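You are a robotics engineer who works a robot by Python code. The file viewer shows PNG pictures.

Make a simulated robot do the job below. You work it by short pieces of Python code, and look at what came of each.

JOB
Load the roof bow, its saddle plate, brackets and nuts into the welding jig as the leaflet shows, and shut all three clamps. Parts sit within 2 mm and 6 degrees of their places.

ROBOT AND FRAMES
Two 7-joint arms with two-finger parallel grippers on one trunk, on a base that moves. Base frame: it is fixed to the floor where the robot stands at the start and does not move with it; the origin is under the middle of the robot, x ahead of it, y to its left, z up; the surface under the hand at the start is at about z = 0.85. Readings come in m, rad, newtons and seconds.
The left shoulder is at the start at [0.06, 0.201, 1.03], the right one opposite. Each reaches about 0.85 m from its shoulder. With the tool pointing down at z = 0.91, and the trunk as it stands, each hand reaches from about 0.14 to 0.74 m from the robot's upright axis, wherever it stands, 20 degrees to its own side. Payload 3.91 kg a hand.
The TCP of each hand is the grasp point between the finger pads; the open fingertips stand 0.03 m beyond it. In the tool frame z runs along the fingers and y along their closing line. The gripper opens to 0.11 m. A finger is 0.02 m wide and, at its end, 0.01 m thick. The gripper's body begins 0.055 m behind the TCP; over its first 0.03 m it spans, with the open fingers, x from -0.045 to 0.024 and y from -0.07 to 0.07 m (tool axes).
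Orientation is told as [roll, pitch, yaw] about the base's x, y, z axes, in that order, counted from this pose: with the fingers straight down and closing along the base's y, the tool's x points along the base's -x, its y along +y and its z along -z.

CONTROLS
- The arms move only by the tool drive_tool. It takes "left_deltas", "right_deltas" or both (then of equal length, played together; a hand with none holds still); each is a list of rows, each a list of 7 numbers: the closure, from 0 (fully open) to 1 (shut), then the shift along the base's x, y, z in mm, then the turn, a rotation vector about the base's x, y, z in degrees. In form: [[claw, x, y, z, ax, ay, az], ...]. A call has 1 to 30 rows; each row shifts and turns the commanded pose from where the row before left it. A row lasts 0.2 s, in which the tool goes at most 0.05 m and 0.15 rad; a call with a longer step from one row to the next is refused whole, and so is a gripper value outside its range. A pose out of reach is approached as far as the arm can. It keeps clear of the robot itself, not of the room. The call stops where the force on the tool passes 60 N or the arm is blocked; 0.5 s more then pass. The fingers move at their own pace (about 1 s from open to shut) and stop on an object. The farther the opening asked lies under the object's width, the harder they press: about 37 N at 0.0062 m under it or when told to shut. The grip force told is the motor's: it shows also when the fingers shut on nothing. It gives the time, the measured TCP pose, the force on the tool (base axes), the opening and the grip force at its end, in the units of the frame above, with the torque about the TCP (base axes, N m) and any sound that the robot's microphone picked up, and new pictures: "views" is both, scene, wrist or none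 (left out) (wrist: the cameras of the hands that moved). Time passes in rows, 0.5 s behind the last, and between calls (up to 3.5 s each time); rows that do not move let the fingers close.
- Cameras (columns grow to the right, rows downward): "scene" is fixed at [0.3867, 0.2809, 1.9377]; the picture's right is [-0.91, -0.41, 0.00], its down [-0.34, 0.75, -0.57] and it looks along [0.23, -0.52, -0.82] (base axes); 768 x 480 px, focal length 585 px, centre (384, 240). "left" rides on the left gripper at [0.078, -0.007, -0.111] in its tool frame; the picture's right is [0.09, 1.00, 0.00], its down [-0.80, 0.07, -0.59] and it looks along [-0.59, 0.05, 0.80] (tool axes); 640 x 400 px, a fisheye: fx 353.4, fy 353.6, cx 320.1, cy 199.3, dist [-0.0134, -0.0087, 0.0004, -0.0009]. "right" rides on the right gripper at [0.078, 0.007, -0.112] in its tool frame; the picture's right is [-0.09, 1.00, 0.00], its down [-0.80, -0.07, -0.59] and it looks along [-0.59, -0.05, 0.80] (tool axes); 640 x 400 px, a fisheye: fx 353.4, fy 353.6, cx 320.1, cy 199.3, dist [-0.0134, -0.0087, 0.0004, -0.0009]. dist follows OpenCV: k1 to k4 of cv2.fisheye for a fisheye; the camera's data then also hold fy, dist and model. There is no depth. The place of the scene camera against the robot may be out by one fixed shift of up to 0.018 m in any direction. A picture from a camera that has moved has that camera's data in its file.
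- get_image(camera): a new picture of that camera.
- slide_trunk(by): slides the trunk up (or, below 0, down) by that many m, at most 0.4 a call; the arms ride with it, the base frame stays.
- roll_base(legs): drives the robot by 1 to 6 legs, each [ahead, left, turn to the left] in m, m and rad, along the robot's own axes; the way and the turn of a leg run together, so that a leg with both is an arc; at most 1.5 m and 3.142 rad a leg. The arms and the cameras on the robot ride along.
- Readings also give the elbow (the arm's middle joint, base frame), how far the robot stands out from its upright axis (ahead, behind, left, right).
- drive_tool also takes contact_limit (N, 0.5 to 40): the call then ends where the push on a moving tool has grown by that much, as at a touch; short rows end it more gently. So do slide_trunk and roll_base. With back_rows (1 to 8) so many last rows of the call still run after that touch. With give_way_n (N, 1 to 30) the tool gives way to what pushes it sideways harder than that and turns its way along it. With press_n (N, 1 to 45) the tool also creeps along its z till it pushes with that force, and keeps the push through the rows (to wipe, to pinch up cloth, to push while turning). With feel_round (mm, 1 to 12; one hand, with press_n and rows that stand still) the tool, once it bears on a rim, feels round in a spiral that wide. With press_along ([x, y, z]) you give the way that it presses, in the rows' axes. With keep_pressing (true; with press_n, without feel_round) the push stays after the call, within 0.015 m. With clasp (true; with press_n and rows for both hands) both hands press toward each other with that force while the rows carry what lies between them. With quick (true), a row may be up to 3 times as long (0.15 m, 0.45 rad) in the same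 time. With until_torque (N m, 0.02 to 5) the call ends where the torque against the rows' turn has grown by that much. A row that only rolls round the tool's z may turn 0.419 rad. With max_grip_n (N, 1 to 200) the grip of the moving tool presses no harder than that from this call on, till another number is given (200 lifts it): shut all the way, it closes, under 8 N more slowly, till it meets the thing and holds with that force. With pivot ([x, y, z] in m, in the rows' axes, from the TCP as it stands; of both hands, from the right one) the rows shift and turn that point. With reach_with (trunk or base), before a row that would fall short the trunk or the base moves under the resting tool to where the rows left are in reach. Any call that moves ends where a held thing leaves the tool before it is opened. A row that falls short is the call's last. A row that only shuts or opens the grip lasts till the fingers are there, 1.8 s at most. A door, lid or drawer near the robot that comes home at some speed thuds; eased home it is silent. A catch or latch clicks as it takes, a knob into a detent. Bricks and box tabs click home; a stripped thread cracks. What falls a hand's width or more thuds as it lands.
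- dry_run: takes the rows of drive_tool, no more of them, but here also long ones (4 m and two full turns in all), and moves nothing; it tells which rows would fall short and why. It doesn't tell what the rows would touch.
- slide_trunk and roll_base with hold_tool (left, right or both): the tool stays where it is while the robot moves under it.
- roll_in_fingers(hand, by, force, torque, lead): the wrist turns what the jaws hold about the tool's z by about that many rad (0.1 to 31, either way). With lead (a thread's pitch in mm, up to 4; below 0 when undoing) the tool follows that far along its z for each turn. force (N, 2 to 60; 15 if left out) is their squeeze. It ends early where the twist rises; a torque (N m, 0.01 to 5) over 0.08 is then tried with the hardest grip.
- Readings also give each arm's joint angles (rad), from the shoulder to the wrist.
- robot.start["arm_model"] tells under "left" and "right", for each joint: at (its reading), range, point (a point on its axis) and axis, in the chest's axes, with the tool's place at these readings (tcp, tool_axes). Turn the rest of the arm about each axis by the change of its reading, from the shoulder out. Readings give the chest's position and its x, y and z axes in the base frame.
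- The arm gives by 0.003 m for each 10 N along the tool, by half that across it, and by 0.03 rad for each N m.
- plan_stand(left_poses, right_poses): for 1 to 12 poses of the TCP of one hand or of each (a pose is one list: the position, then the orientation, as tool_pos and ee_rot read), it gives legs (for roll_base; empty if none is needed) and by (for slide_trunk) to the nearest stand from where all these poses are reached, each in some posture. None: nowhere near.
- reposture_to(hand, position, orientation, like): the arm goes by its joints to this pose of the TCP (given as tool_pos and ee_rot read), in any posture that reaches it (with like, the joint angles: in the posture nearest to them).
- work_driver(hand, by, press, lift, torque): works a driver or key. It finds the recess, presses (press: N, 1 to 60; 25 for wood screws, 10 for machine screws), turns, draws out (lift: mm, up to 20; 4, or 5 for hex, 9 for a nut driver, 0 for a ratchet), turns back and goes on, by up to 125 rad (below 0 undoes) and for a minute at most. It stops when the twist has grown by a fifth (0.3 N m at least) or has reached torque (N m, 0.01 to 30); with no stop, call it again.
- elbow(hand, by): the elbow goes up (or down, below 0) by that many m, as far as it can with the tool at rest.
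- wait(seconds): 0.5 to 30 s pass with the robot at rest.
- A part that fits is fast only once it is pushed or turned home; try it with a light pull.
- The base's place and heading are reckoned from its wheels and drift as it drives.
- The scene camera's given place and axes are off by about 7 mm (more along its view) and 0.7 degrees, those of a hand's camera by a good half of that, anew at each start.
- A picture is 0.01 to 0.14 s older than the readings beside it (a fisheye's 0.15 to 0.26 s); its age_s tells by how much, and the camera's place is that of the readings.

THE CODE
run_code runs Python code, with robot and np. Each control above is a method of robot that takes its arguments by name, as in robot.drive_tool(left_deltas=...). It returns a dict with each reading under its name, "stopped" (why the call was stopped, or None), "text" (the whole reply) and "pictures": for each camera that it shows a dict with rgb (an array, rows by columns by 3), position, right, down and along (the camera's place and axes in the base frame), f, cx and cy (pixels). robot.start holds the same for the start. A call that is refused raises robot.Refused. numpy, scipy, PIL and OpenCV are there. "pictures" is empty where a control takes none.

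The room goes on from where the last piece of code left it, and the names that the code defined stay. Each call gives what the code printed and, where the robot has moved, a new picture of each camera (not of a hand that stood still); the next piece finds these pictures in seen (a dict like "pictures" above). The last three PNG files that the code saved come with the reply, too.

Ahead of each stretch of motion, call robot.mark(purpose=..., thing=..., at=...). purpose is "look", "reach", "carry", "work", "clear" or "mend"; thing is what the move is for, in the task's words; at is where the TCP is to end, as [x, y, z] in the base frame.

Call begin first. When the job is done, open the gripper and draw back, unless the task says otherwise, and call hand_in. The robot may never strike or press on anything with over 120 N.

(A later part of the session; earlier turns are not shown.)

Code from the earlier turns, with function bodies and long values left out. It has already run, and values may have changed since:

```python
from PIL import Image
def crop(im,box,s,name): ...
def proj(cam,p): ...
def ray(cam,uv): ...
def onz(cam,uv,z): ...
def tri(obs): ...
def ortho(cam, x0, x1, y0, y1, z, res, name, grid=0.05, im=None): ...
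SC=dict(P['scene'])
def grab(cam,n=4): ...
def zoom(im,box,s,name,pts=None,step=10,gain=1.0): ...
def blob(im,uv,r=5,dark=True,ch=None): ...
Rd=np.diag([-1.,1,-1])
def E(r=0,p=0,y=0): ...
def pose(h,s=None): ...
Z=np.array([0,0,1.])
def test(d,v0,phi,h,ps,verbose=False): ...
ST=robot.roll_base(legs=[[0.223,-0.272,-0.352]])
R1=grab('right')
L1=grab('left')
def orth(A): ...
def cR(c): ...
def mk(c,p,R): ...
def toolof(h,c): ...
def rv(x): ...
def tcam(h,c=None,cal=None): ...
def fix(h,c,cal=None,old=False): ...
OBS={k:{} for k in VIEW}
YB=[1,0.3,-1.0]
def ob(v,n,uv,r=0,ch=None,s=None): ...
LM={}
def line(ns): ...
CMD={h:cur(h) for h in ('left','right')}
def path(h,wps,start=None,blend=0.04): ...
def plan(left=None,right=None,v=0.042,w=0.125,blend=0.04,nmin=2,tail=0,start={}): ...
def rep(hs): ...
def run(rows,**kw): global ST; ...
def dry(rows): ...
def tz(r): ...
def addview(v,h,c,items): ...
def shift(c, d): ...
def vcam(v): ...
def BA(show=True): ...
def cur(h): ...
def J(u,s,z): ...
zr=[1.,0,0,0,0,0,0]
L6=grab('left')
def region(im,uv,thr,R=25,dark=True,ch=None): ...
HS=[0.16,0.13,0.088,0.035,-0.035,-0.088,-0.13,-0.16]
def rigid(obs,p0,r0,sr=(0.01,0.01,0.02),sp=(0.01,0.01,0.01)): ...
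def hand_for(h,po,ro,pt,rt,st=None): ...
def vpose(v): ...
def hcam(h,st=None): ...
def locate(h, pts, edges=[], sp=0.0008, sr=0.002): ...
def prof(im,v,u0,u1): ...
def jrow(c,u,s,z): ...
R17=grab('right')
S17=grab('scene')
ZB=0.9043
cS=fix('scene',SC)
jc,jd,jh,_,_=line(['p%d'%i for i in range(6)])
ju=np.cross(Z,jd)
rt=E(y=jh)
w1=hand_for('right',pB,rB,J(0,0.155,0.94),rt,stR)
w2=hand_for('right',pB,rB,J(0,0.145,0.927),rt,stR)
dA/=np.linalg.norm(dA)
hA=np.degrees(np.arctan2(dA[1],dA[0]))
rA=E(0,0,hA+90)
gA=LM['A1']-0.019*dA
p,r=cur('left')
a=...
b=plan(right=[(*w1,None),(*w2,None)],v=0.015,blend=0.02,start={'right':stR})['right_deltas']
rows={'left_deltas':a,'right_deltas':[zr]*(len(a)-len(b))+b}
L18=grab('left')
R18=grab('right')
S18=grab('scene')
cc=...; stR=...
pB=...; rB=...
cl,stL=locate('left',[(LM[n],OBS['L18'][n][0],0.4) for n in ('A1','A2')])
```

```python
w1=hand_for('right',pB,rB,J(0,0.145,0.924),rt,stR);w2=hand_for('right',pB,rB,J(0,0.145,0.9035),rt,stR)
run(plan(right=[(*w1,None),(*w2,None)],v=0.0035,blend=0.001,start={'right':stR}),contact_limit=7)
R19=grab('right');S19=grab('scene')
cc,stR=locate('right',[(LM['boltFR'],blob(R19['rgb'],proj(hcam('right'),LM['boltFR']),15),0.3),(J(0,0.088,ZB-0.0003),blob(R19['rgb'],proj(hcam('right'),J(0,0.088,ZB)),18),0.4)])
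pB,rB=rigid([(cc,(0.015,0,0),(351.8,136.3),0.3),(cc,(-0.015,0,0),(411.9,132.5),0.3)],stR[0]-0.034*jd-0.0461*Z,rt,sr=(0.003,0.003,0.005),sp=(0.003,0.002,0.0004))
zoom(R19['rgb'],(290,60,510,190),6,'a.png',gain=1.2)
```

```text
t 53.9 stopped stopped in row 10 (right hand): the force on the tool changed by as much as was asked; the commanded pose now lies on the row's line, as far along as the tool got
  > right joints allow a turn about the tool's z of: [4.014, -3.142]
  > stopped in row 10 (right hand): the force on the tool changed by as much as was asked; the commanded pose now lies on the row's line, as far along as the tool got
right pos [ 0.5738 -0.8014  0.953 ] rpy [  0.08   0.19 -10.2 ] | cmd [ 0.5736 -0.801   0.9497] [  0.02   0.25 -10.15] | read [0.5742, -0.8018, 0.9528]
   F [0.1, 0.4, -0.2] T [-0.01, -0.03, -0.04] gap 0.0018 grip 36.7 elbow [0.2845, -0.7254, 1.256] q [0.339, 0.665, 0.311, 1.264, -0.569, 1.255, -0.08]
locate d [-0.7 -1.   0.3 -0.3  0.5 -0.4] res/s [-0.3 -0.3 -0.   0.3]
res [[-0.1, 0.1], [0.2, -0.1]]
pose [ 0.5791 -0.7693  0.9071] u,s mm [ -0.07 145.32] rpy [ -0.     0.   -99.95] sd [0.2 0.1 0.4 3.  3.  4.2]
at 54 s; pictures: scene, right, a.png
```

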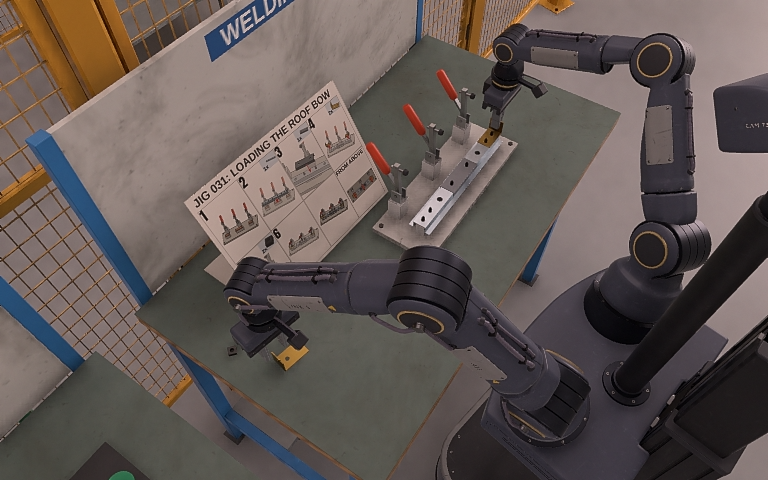

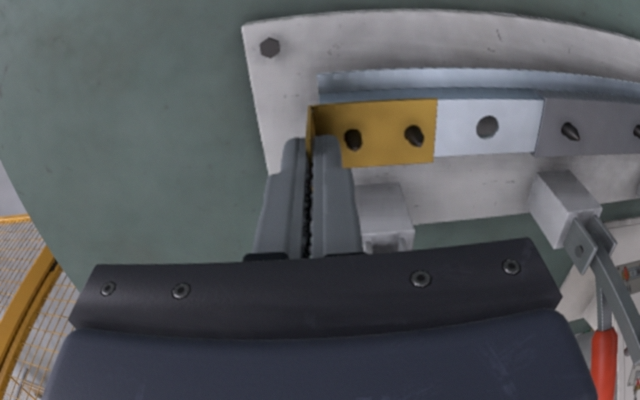

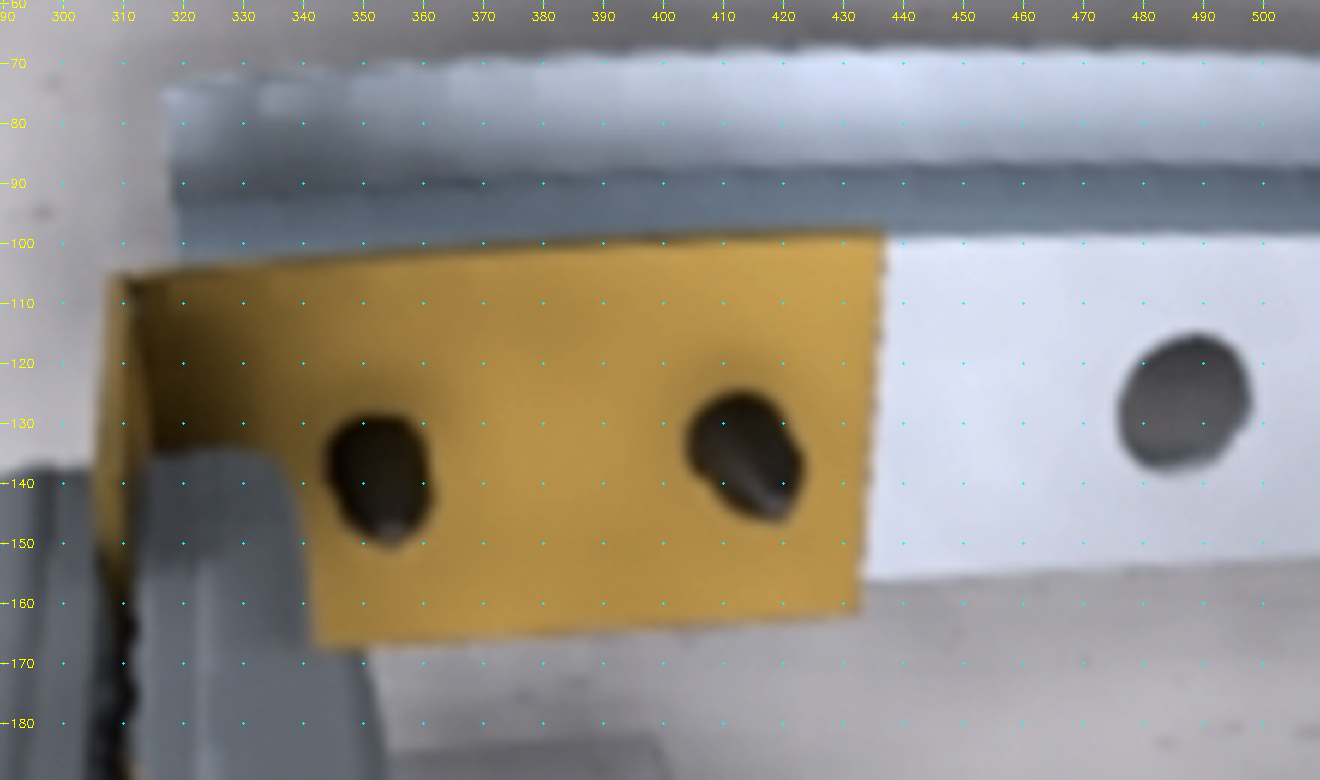

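```python
CMD['right']=cur('right')
p,r=cur('right')
robot.mark(purpose='clear',thing='far bracket',at=[float(x) for x in J(0,0.225,1.03)])
run({'right_deltas':[[0.88,0,0,0,0,0,0]]})
robot.mark(purpose='reach',thing='second bracket',at=[float(x) for x in gA])
run(plan(left=[(gA,rA,0.76)],right=[(p+[0,0,0.04],r,0.88),(J(0,0.225,1.03),r,0.7)],v=0.025,blend=0.02,start={'left':stL}))
L20=grab('left');R20=grab('right')
cc=hcam('left');print(proj(cc,LM['A2']),blob(L20['rgb'],proj(cc,LM['A2']),13,ch=YB))
```

```text
t 54.7 stopped None
  > left_mean force: [0.01, -0.1, -0.21]
  > right_mean force: [-0.07, -0.06, 0.25]
  > right joints allow a turn about the tool's z of: [4.014, -3.142]
right pos [ 0.5733 -0.801   0.9534] rpy [  0.09   0.23 -10.18] | cmd [ 0.5738 -0.8014  0.953 ] [  0.08   0.19 -10.2 ] | read [0.573, -0.8006, 0.9536]
   F [-0.4, -0.4, -0.9] T [0.01, 0.02, 0.02] gap 0.0136 grip 0.0 elbow [0.2845, -0.7254, 1.256] q [0.337, 0.665, 0.311, 1.265, -0.569, 1.255, -0.077]
t 57.4 stopped None
  > left joints allow a turn about the tool's z of: [2.967, -4.189]
  > right joints allow a turn about the tool's z of: [3.491, -2.967]
left pos [ 0.7692 -0.0594  0.8963] rpy [  0.01   0.09 -20.41] | cmd [ 0.7682 -0.0577  0.8975] [  0.07  -0.03 -20.18] | read [0.769, -0.0597, 0.8962]
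   F [0.3, 0.1, -0.3] T [-0.03, 0.0, 0.01] gap 0.0279 grip 0.3 elbow [0.5122, -0.0821, 1.282] q [0.159, 0.602, -0.415, 1.454, -0.094, 0.96, -0.447]
right pos [ 0.5652 -0.8487  1.0307] rpy [ -0.22   0.09 -10.22] | cmd [ 0.566  -0.8483  1.0296] [  0.07   0.15 -10.22] | read [0.5658, -0.849, 1.0306]
   F [-0.1, -0.3, -0.6] T [0.02, -0.03, -0.01] gap 0.0337 grip 0.1 elbow [0.2771, -0.7244, 1.2633] q [0.344, 0.635, 0.309, 1.019, -0.538, 1.485, -0.225]
[212.8678 122.3453] [215.1016 126.4746]
at 57 s; pictures: scene, right, left
```

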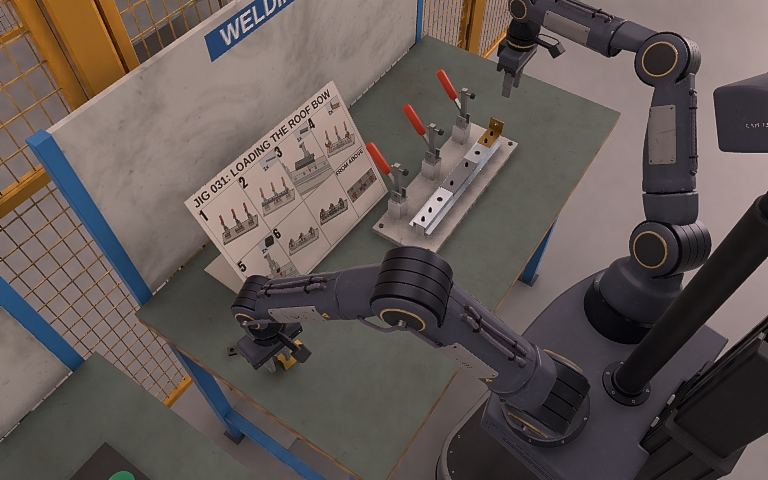

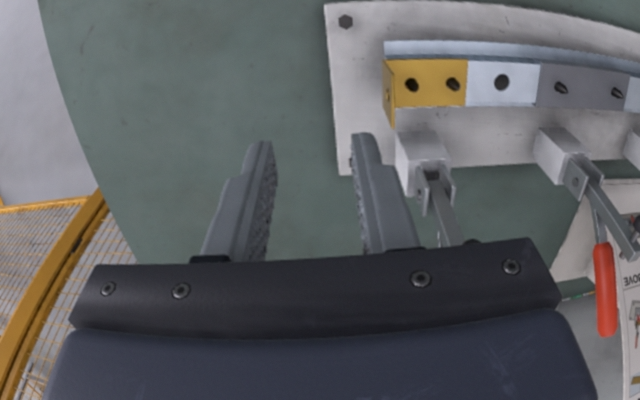

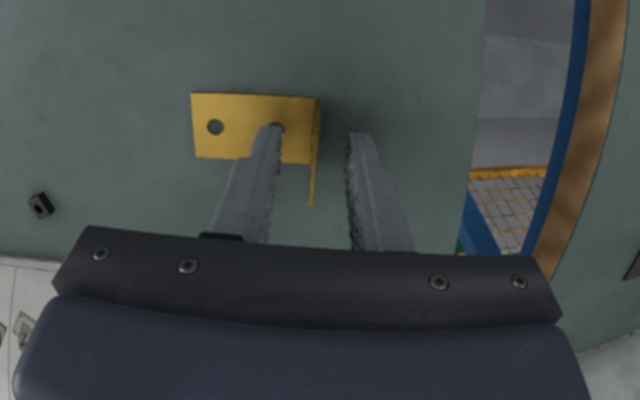

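```python
run({'left_deltas':[[0.87,0,0,0,0,0,0],[1,0,0,0,0,0,0]]})
L21=grab('left');stL=cur('left');CMD['left']=stL;cc=hcam('left',stL)
a1=blob(L21['rgb'],(275,130),11,ch=YB);a2=blob(L21['rgb'],(215,126),13,ch=YB);print(a1,a2)
p0=(LM['A1']+LM['A2'])/2;p0[2]=stL[0][2]-0.046
pA,rAo=rigid([(cc,(-0.015,0,-0.0003),a1,0.3),(cc,(0.015,0,-0.0003),a2,0.3)],p0,E(y=hA),sr=(0.003,0.003,0.01),sp=(0.003,0.003,0.001))
print(pA-stL[0])
relA=(stL[1].inv().apply(pA-stL[0]),stL[1].inv()*rAo)
assert 0.001<ST['left_finger_gap']<0.004
w1=hand_for('left',pA,rAo,J(0,-0.165,0.947),rt,stL);w2=hand_for('left',pA,rAo,J(0,-0.145,0.927),rt,stL)
rows=plan(left=[(stL[0]+[-0.005,-0.005,0.07],stL[1],None),([0.66,-0.30,1.0],E(y=-13),None),(*w1,None),(*w2,None)],blend=0.05,v=0.038)
dry(rows)
robot.mark(purpose='carry',thing='second bracket',at=[float(x) for x in w2[0]-0.021*Z])
run(rows)
L22=grab('left');S22=grab('scene')
```

```text
t 58.5 stopped None
  > left_mean force: [-0.16, 0.22, 0.39]
  > right_mean force: [-0.05, -0.15, 0.06]
  > left joints allow a turn about the tool's z of: [2.967, -4.189]
left pos [ 0.7688 -0.0594  0.8966] rpy [  0.     0.21 -20.32] | cmd [ 0.7682 -0.0577  0.8975] [  0.07  -0.03 -20.18] | read [0.7694, -0.0597, 0.8964]
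   F [0.1, 0.2, 1.2] T [0.01, -0.02, -0.02] gap 0.0015 grip 37.4 elbow [0.5124, -0.0815, 1.2827] q [0.161, 0.604, -0.415, 1.449, -0.094, 0.963, -0.447]
[274.7827 128.6443] [214.7263 125.5246]
res [[0.1, 0.0], [-0.1, -0.0]]
pose [ 0.7565 -0.091   0.8502] u,s mm [  58.13 -553.38] rpy [   0.      0.   -110.07] sd [0.3 0.3 0.7 3.  3.  6.1]
[-0.0123 -0.0316 -0.0463]
rows 15 every row is in reach
t 62.1 stopped None
  > left joints allow a turn about the tool's z of: [4.189, -3.142]
left pos [ 0.6338 -0.4501  0.9739] rpy [ -0.02  -0.21 -10.09] | cmd [ 0.6356 -0.4501  0.9733] [  0.     0.21 -10.16] | read [0.6343, -0.4507, 0.9733]
   F [0.1, -0.3, -1.2] T [0.03, 0.0, -0.02] gap 0.0015 grip 37.2 elbow [0.4446, -0.239, 1.3152] q [-0.67, 0.738, -0.305, 1.452, -0.129, 1.121, 0.663]
at 62 s; pictures: scene, left
```

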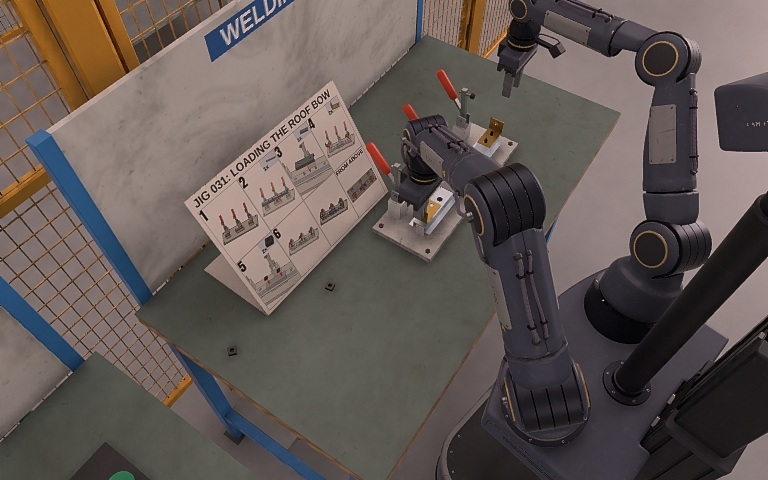

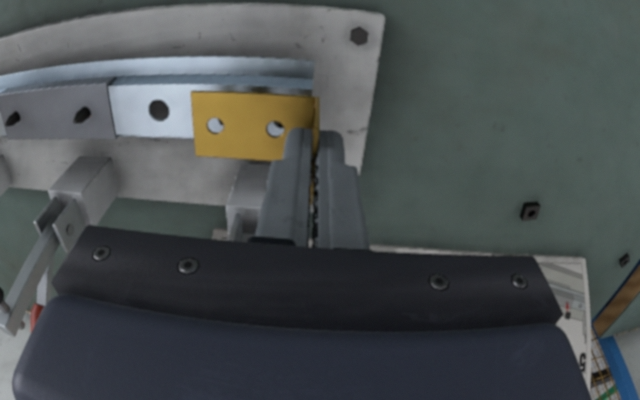

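```python
def locA(im):
    c0=hcam('left')
    cc,st=locate('left',[(LM['boltFL'],blob(im['rgb'],proj(c0,LM['boltFL']),15),0.3),(J(0,-0.088,ZB-0.0003),blob(im['rgb'],proj(c0,J(0,-0.088,ZB)),18),0.4)])
    po=st[0]+st[1].apply(relA[0]);ro=st[1]*relA[1]
    print('u,s,z',(po-jc)@ju*1000,(po-jc)@jd*1000,po[2],ro.as_euler('xyz',degrees=True));return cc,st,po,ro
cc,stL,pA,rAo=locA(L22);cL22=cc
e=[blob(L22['rgb'],a1,11,ch=YB)-a1,blob(L22['rgb'],a2,13,ch=YB)-a2];print(e)
assert np.abs(e).max()<1.5 and np.linalg.norm((pA-J(0,-0.145,0))[:2])<0.003
w1=hand_for('left',pA,rAo,J(-0.0003,-0.145,0.924),rt,stL);w2=hand_for('left',pA,rAo,J(-0.0003,-0.145,0.9035),rt,stL)
run(plan(left=[(*w1,None),(*w2,None)],v=0.0035,blend=0.001,start={'left':stL}),contact_limit=7)
L23=grab('left');cc,stL,pA,rAo=locA(L23);cL23=cc
zoom(L23['rgb'],(120,60,340,190),6,'a.png',gain=1.2)
```

```text
locate d [-0.6 -0.7 -0.8 -0.3  0.1 -0.2] res/s [-0.4  0.1  0.2 -0.4]
u,s,z -1.9035989812725493 -143.7534543165899 0.9268762447979471 [  0.4111  -0.0476 -99.843 ]
[array([-0.1063,  0.0803]), array([ 0.0715, -0.2205])]
t 64.6 stopped stopped in row 9 (left hand): the force on the tool changed by as much as was asked; the commanded pose now lies on the row's line, as far along as the tool got
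  > left joints allow a turn about the tool's z of: [4.189, -3.142]
  > stopped in row 9 (left hand): the force on the tool changed by as much as was asked; the commanded pose now lies on the row's line, as far along as the tool got
left pos [ 0.6361 -0.4503  0.9542] rpy [  0.23   0.52 -10.18] | cmd [ 0.6377 -0.4492  0.95  ] [  0.05   0.62 -10.21] | read [0.6361, -0.4504, 0.9543]
   F [-0.8, 0.7, 0.3] T [0.04, 0.03, -0.06] gap 0.0015 grip 37.8 elbow [0.4496, -0.2458, 1.306] q [-0.646, 0.771, -0.3, 1.459, -0.122, 1.089, 0.651]
locate d [-0.5  0.1 -0.6  0.   0.3  0.5] res/s [-0.2 -0.3  0.4  0. ]
u,s,z -0.2866436617886559 -145.02556813917045 0.9070651464210971 [ -0.3254   0.2229 -99.8968]
at 65 s; pictures: scene, left, a.png
```

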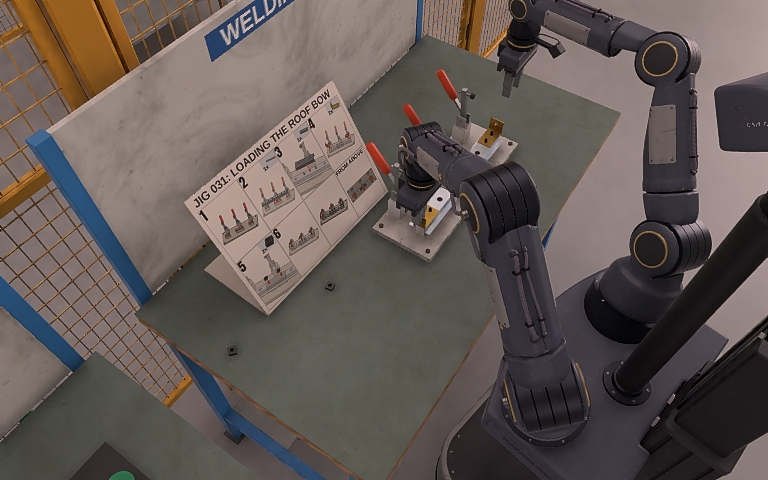

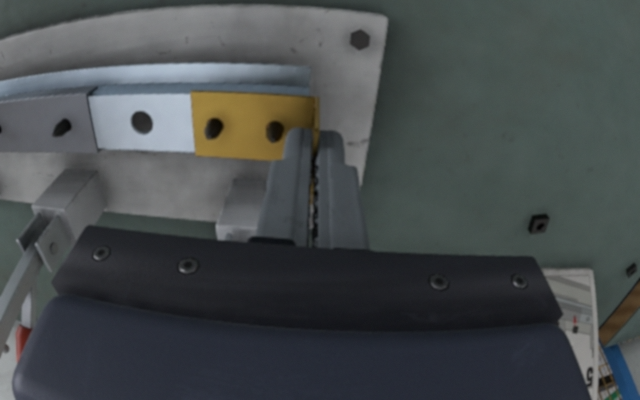

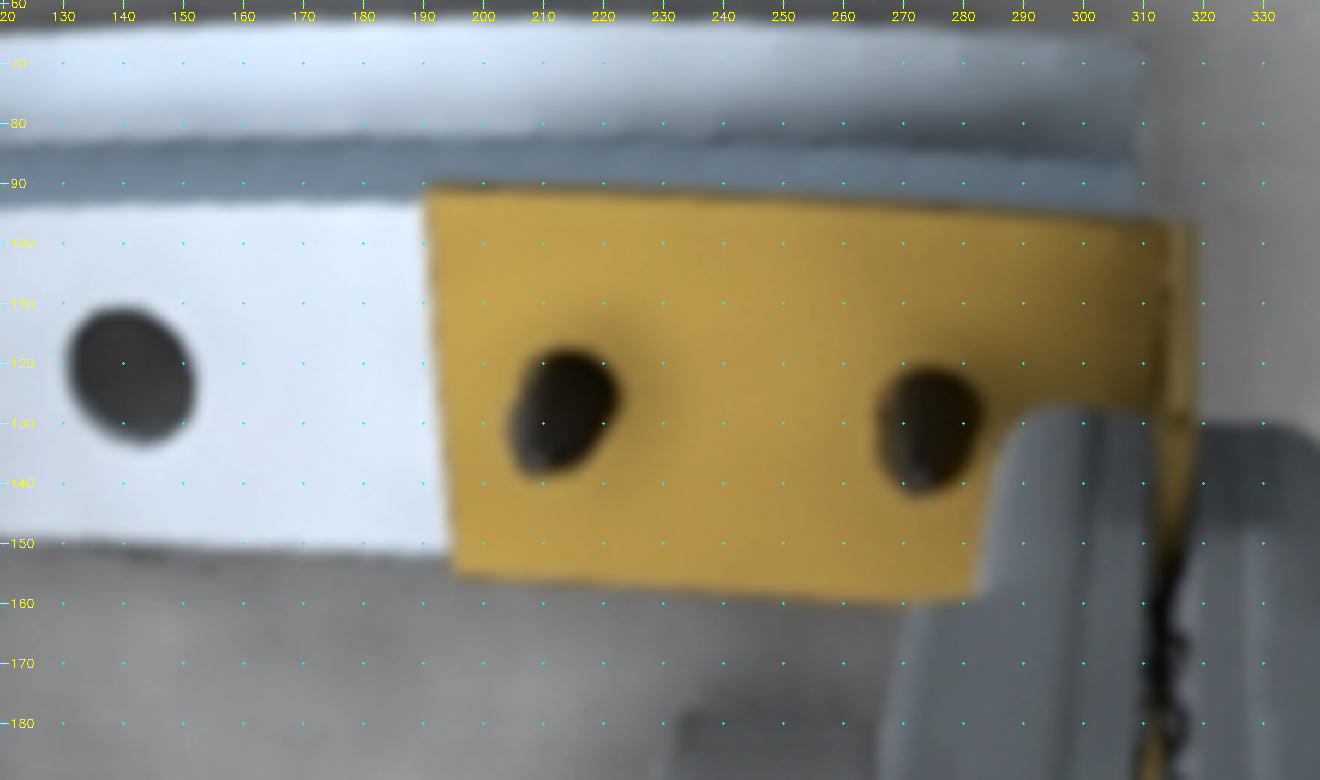

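```python
S23=grab('scene')
print(tri([(cl,(76.9,167.8)),(cS,(329.5,284.8))]))
cL1=vcam('L1')
ims=[]
for c,im,n in [(cl,L18,'nB'),(cL22,L22,'nB'),(cS,S23,'nB'),(cL1,L1,'nA'),(cL22,L22,'nA'),(cS,S23,'nA')]:
    q=LM[n];o=ortho(c,q[0]-0.02,q[0]+0.02,q[1]-0.02,q[1]+0.02,0.8555,0.0001,None,0.01,im=np.clip(im['rgb']*2.,0,255).astype(np.uint8));ims.append(o[:400,:400])
Image.fromarray(np.vstack([np.hstack(ims[:3]),np.hstack(ims[3:])])).save('a.png')
print(LM['nA'],LM['nB'])
```

```text
(array([ 0.759 , -0.2603,  0.8545]), [array([0.1, 0.2]), array([0.1, 0. ])])
[ 0.868  -0.0459  0.8514] [ 0.7583 -0.2592  0.8515]
at 65 s; pictures: a.png
```

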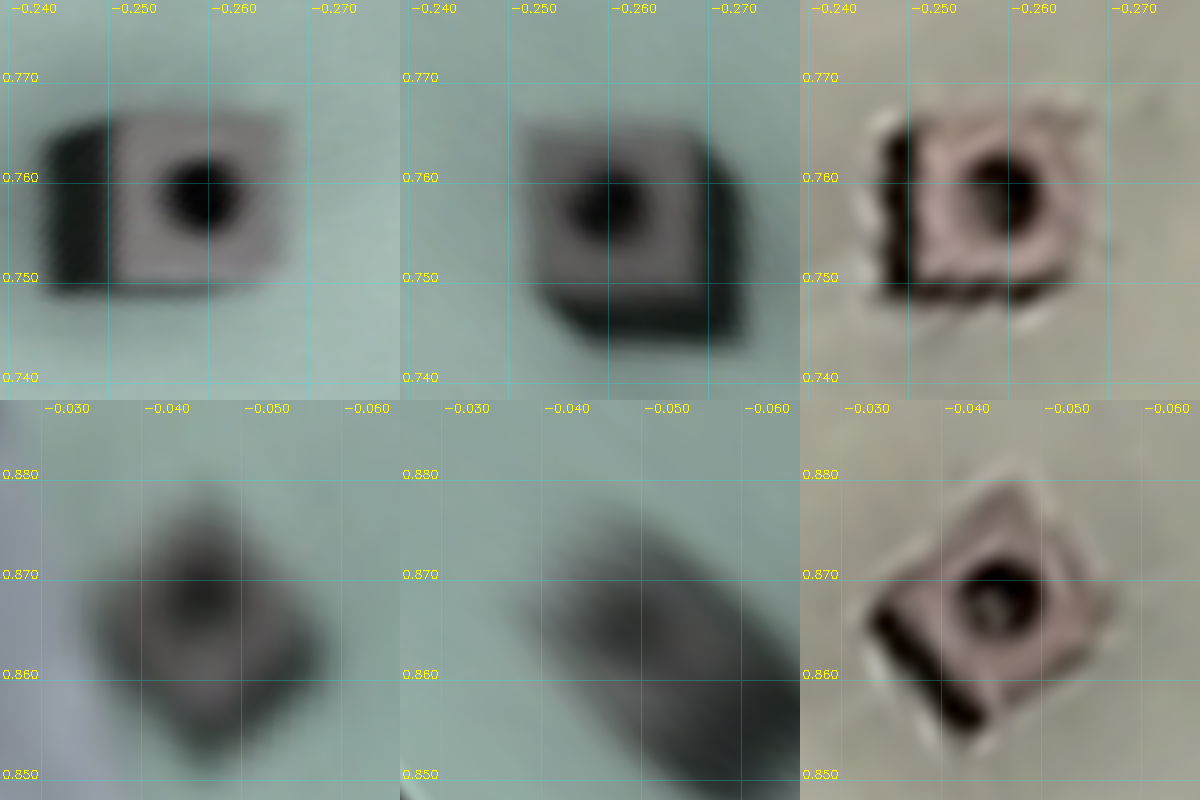

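```python
CMD['left']=cur('left');p,r=cur('left')
nB=np.array([0.759,-0.2602,0.8548]);rN=E(y=1)
gN=np.array([nB[0],nB[1],0.8795])
robot.mark(purpose='clear',thing='second bracket',at=[float(x) for x in p])
run({'left_deltas':[[0.88,0,0,0,0,0,0]]})
robot.mark(purpose='reach',thing='first nut',at=[float(x) for x in gN])
run(plan(left=[(p+[0,0,0.045],r,0.88),([0.69,-0.32,0.99],E(y=-3),0.72),(gN+[0,0,0.03],rN,0.7)],blend=0.022,v=0.036))
L24=grab('left');S24=grab('scene')
zoom(L24['rgb'],(270,75,360,150),11,'a.png',[proj(hcam('left'),nB)],gain=2)
```

```text
t 66.0 stopped None
  > left_mean force: [-0.15, 0.42, 0.16]
  > right_mean force: [0.08, 0.28, 0.0]
  > left joints allow a turn about the tool's z of: [4.189, -3.142]
left pos [ 0.6366 -0.4506  0.9542] rpy [  0.29   0.65 -10.17] | cmd [ 0.6361 -0.4503  0.9542] [  0.23   0.52 -10.18] | read [0.6368, -0.451, 0.9536]
   F [-0.2, 0.0, 1.2] T [-0.04, 0.03, 0.04] gap 0.0134 grip 0.1 elbow [0.4516, -0.2456, 1.3055] q [-0.646, 0.775, -0.3, 1.457, -0.122, 1.089, 0.651]
t 69.1 stopped None
  > left joints allow a turn about the tool's z of: [3.84, -3.316]
left pos [ 0.7586 -0.2582  0.9088] rpy [ 0.08 -0.24  0.86] | cmd [ 0.7584 -0.2599  0.9094] [-0.07 -0.13  1.  ] | read [0.7588, -0.2589, 0.9087]
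   F [0.3, -0.3, 0.3] T [0.06, 0.01, -0.04] gap 0.0324 grip 0.0 elbow [0.5118, -0.1707, 1.2874] q [-0.225, 0.723, -0.393, 1.445, -0.113, 0.984, 0.353]
at 69 s; pictures: scene, left, a.png
```

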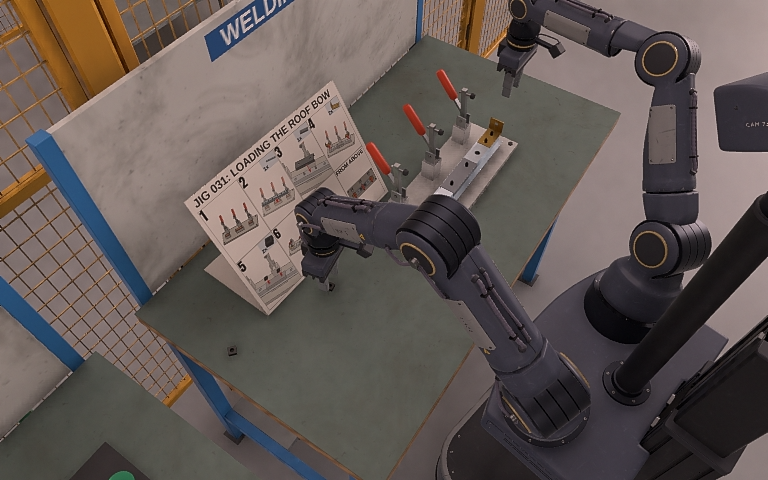

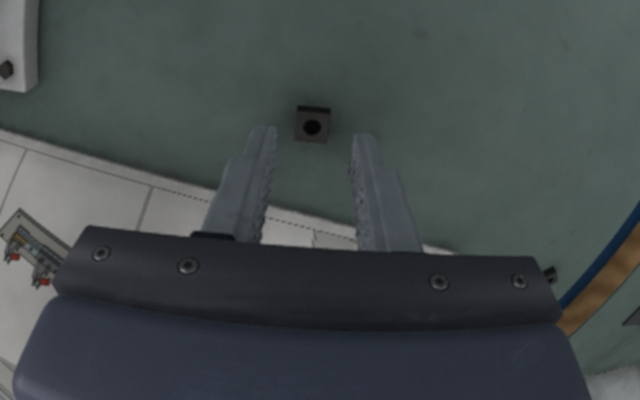

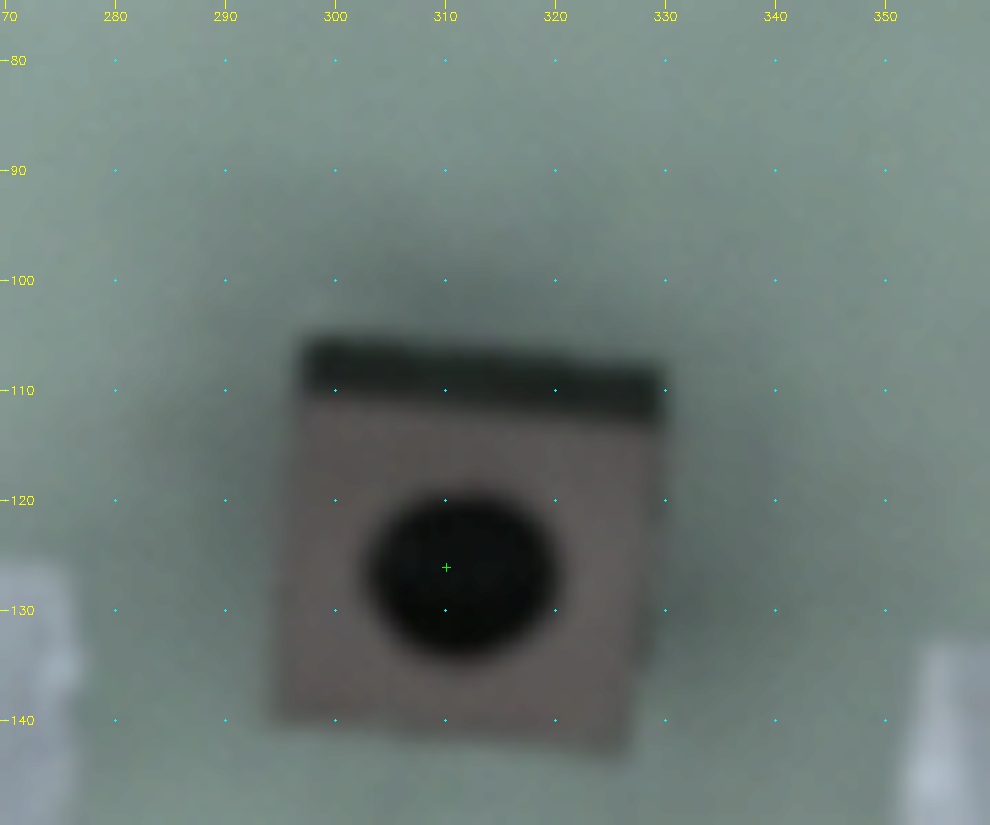

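```python
CMD['left']=cur('left')
cc,stL=locate('left',[(nB,blob(L24['rgb'],(311.6,127),13),0.4),(LM['boltBL'],(5.5,70),1.5)])
q=[onz(cc,p,0.8548) for p in [(296.7,110.7),(330.3,113.5),(326.8,143.7),(293.8,140.3)]];print(q,np.degrees(np.arctan2(*(q[1]-q[0]+q[2]-q[3])[1::-1]))-90)
gN[2]=0.8793
run(plan(left=[(gN,rN,0.74)],v=0.01,start={'left':stL}))
L25=grab('left');uv=proj(hcam('left'),nB);e=blob(L25['rgb'],uv,15)-uv;print(e)
if np.abs(e).max()<7 and ST['left_force'][2]<4:
    run({'left_deltas':[[0.84,0,0,0,0,0,0],[1,0,0,0,0,0,0]]})
L26=grab('left')
zoom(L26['rgb'],(260,105,370,195),9,'a.png',[proj(hcam('left'),nB)],gain=2)
zoom(L25['rgb'][::-1,::-1],(560,40,640,200),7,'b.png',step=500,gain=1.4)
```

```text
locate d [-0.2 -0.8 -0.3  0.1 -0.  -0.5] res/s [-0.3  0.   0.3 -0.6]
[array([ 0.751 , -0.2682,  0.8548]), array([ 0.7508, -0.2518,  0.8548]), array([ 0.7676, -0.2515,  0.8548]), array([ 0.7675, -0.2684,  0.8548])] 0.1040814432244872
t 70.6 stopped None
  > left joints allow a turn about the tool's z of: [3.84, -3.316]
left pos [ 0.7612 -0.2603  0.8816] rpy [-0.33  0.05  1.31] | cmd [ 0.7593 -0.2595  0.8796] [-0.01  0.    1.03] | read [0.7612, -0.2608, 0.8817]
   F [0.6, -1.0, 0.7] T [0.03, 0.01, 0.01] gap 0.0296 grip 0.1 elbow [0.5247, -0.1751, 1.2719] q [-0.199, 0.773, -0.384, 1.454, -0.099, 0.923, 0.353]
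[2.7809 5.8925]
t 71.5 stopped None
  > left_mean force: [0.13, -0.14, -0.09]
  > right_mean force: [-0.13, -0.05, 0.1]
  > left joints allow a turn about the tool's z of: [3.84, -3.316]
left pos [ 0.761  -0.2605  0.8812] rpy [-0.22  0.15  1.31] | cmd [ 0.7593 -0.2595  0.8796] [-0.01  0.    1.03] | read [0.761, -0.261, 0.8813]
   F [0.6, 0.2, 0.0] T [0.05, -0.03, 0.0] gap 0.0163 grip 36.4 elbow [0.5233, -0.1733, 1.2725] q [-0.199, 0.775, -0.384, 1.454, -0.099, 0.925, 0.354]
at 72 s; pictures: scene, left, a.png, b.png
```

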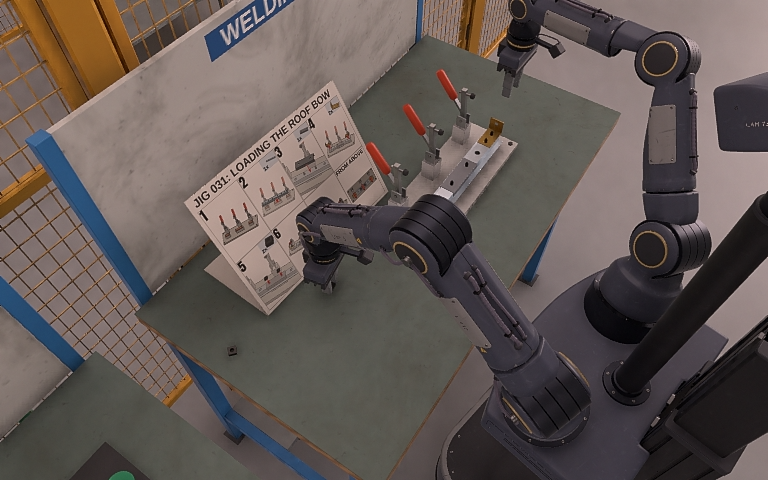

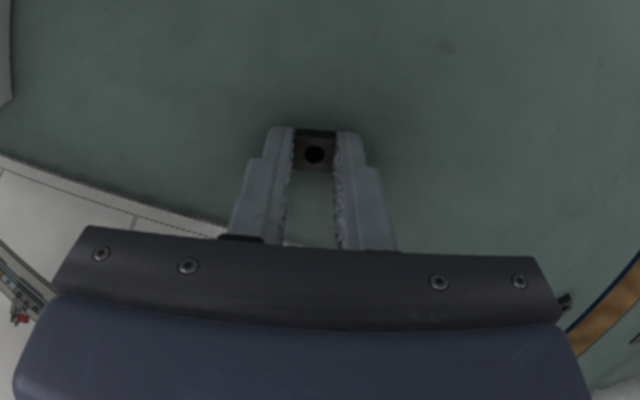

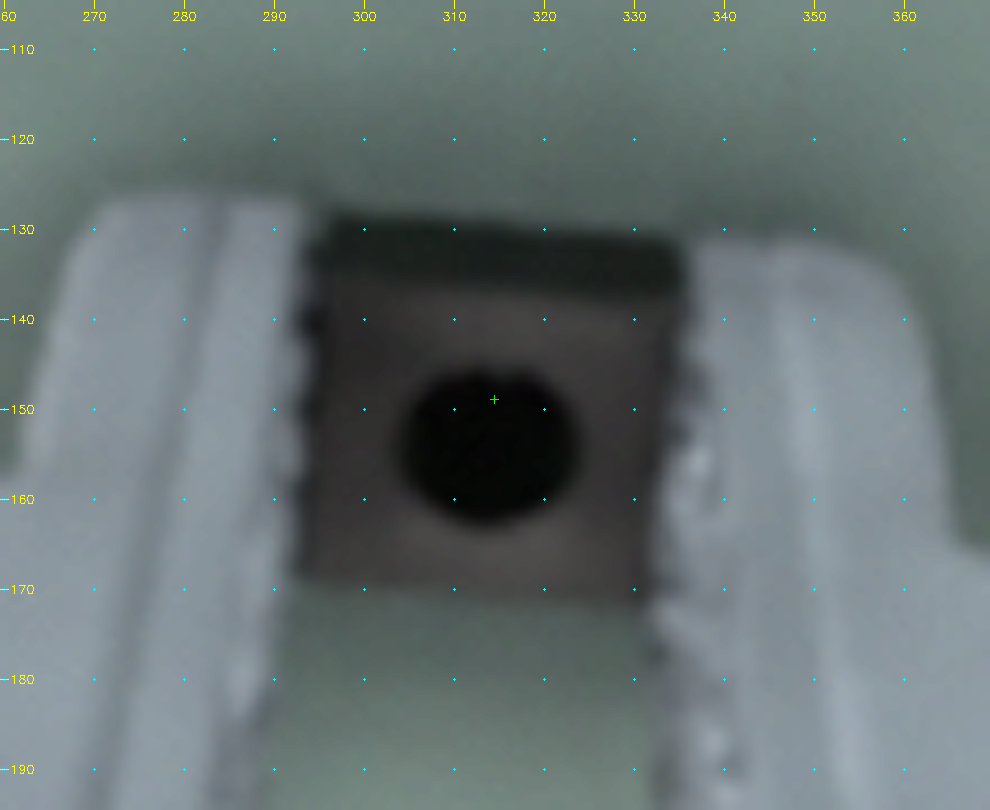

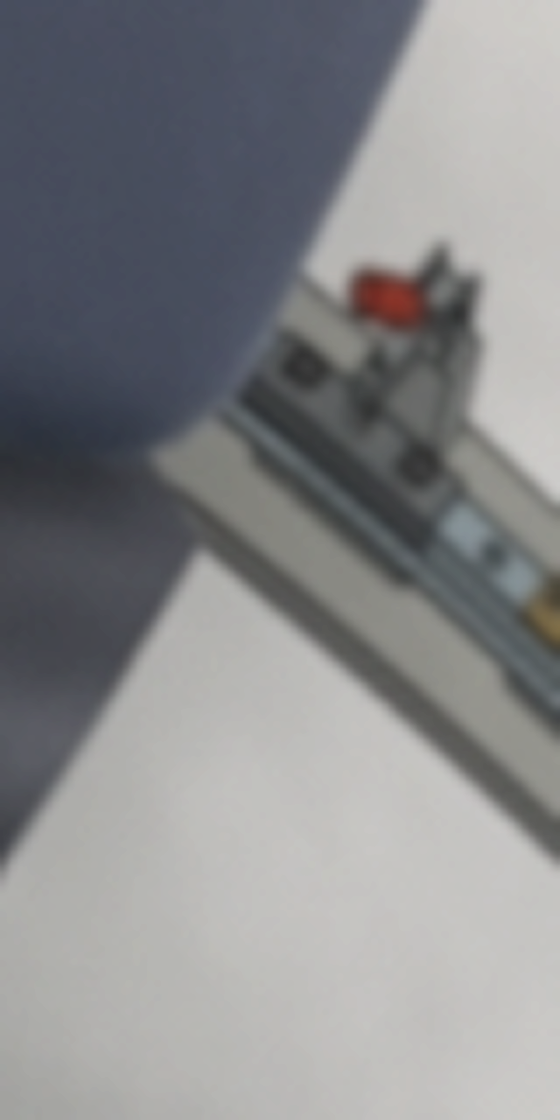

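```python
def nutrel(im,z=0.0257):
    uv=blob(im['rgb'],(313.7,154),15);q=onz(tcam('left'),uv,z);print('nut px',uv,'tool',q);return Rd@q
relN=nutrel(L26);rJ=E(y=jh+90)
def nutpose(u,s,z): return J(u,s,z)-rJ.apply(relN)
p,r=cur('left');CMD['left']=(p,r)
rows=plan(left=[(p+[-0.005,0,0.075],r,None),(J(-0.04,-0.26,1.005),rJ,None),(J(-0.035,-0.05,1.0),rJ,None),(nutpose(0,0.035,0.955),rJ,None),(nutpose(0,0.035,0.931),rJ,None)],blend=0.05,v=0.038)
dry(rows)
robot.mark(purpose='carry',thing='first nut',at=[float(x) for x in nutpose(0,0.035,0.913)])
run(rows)
L27=grab('left');R27=grab('right')
relN=nutrel(L27)
c0=hcam('left')
zoom(L27['rgb'],(160,70,520,210),4,'a.png',proj(c0,np.array([J(0,s,z) for s in (0.035,-0.035) for z in (0.9065,0.92)]+[J(0,0.088,ZB)]+[J(u,s,0.9063) for u in (-0.0184,0.0184) for s in (-0.055,0.055)])),gain=1.4)
zoom(R27['rgb'],(480,40,640,150),7,'b.png',gain=1.4)
```

```text
nut px [313.6404 153.949 ] tool [-0.0002  0.0003  0.0257]
rows 17 every row is in reach
t 75.9 stopped None
  > left joints allow a turn about the tool's z of: [4.014, -2.269]
left pos [ 0.5977 -0.66    0.9553] rpy [ -0.1   -0.2  -10.01] | cmd [ 0.5979 -0.6609  0.9567] [ 0.   0.  -9.9] | read [0.5978, -0.6594, 0.9554]
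   F [0.4, 0.3, -0.4] T [0.02, 0.04, 0.01] gap 0.0162 grip 36.7 elbow [0.445, -0.3878, 1.1969] q [-0.78, 1.295, -0.194, 0.62, -0.082, 1.456, 0.899]
nut px [310.1532 157.866 ] tool [-0.0023 -0.0011  0.0257]
at 76 s; pictures: scene, left, a.png, b.png
```

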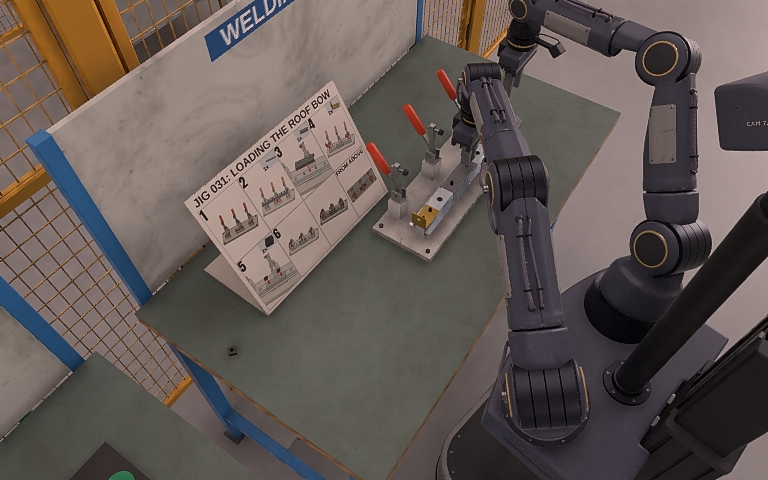

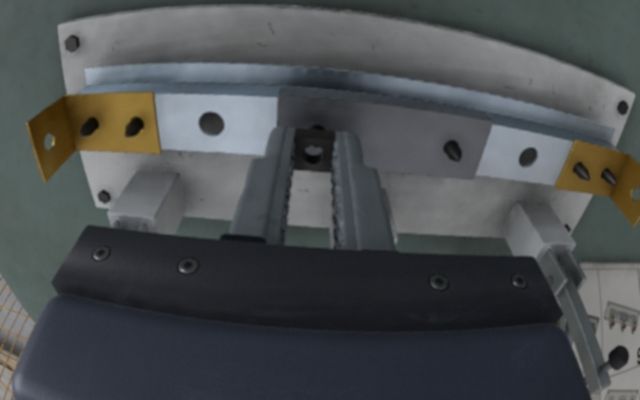

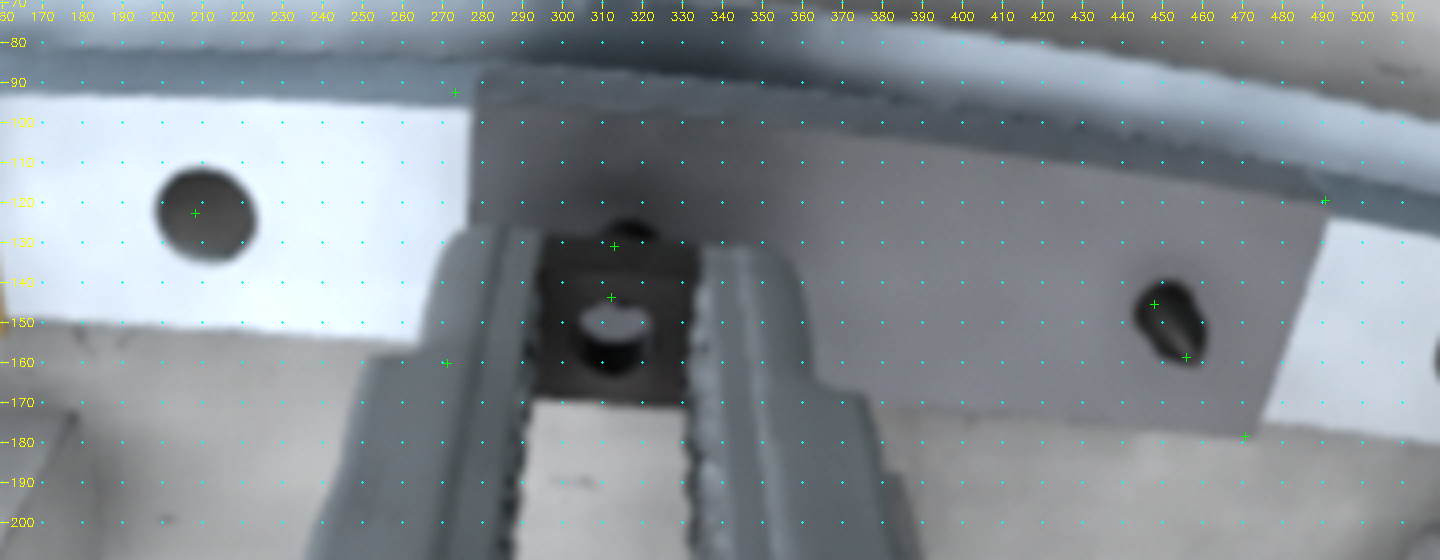

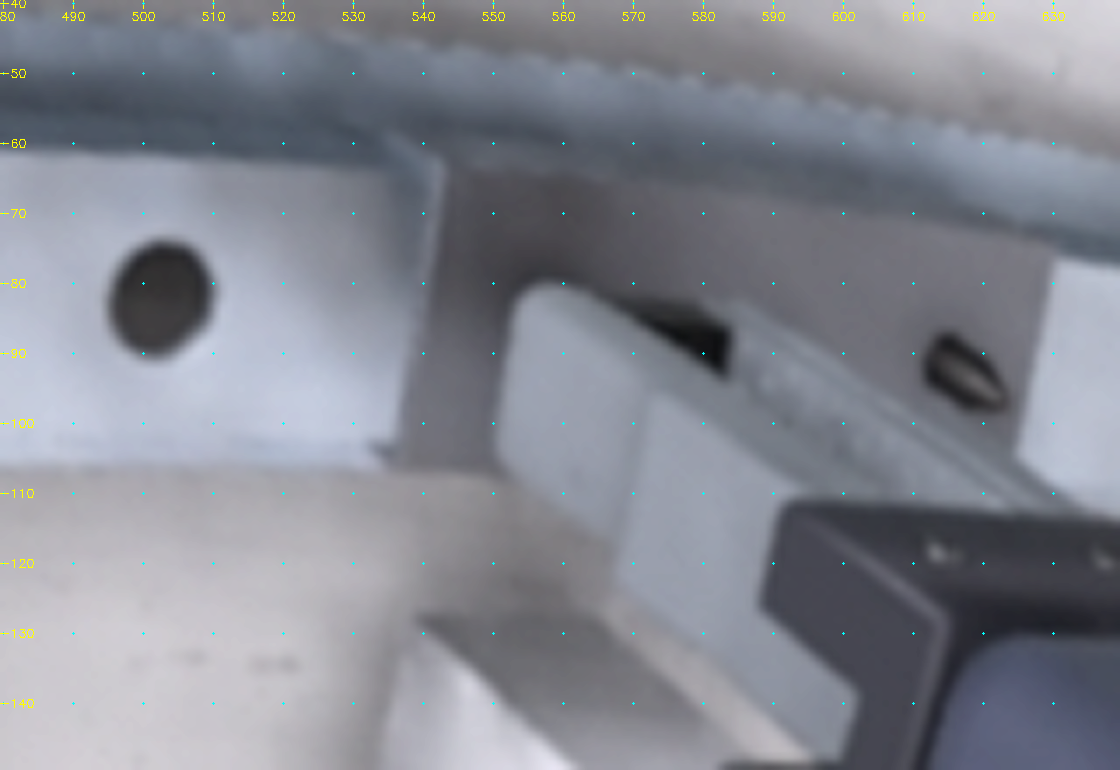

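```python
relN=Rd@onz(tcam('left'),(313.4,154.0),0.0257)
def locN(im,refs):
    c0=hcam('left')
    cc,st=locate('left',[(P_,blob(im['rgb'],proj(c0,P_),r),0.4) for P_,r in refs])
    po=st[0]+st[1].apply(relN)
    print('u,s,z',(po-jc)@ju*1000,(po-jc)@jd*1000,po[2],st[1].as_euler('xyz',degrees=True));return cc,st,po
refs=[(J(0,0.088,ZB-0.0003),19),(J(0,-0.088,ZB-0.0003),15),(LM['boltFR'],12)]
cc,stL,po=locN(L27,refs);CMD['left']=stL
assert np.linalg.norm((po-J(0,0.035,0))[:2])<0.003
w=[(stL[0]+J(-0.0002,0.035,z)-po,stL[1],None) for z in (0.928,0.910)]
run(plan(left=w,v=0.003,blend=0.001,start={'left':stL}),contact_limit=5)
L28=grab('left');cc,stL,po=locN(L28,refs)
zoom(L28['rgb'],(260,105,370,195),9,'a.png',proj(cc,np.array([J(0,0.035,z) for z in (0.913,0.92)])),gain=2)
```

```text
locate d [-0.6 -1.   0.3 -1.6  0.6  0.7] res/s [ 0.1 -0.3 -0.1 -0.1 -0.6  0.3]
u,s,z -0.6750441453953892 35.46538345720673 0.9299497546362829 [-0.2005 -0.1828 -9.9673]
t 78.3 stopped stopped in row 9 (left hand): the force on the tool changed by as much as was asked; the commanded pose now lies on the row's line, as far along as the tool got
  > left joints allow a turn about the tool's z of: [4.014, -2.269]
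  > stopped in row 9 (left hand): the force on the tool changed by as much as was asked; the commanded pose now lies on the row's line, as far along as the tool got
left pos [ 0.5984 -0.6594  0.9395] rpy [ -0.14  -0.33 -10.1 ] | cmd [ 0.5976 -0.6606  0.9357] [-0.2  -0.18 -9.97] | read [0.5986, -0.6596, 0.9403]
   F [1.2, -2.1, 0.3] T [-0.03, -0.01, -0.01] gap 0.0162 grip 37.3 elbow [0.4487, -0.3861, 1.1959] q [-0.773, 1.302, -0.194, 0.656, -0.084, 1.41, 0.899]
locate d [-0.3 -0.4 -0.3 -1.6  0.3  1.5] res/s [ 0.4 -0.6 -0.1 -0.1 -0.6  0.8]
u,s,z 0.17502689974060454 34.06384877924932 0.91353072375458 [ -0.229   -0.3343 -10.014 ]
at 78 s; pictures: scene, left, a.png
```

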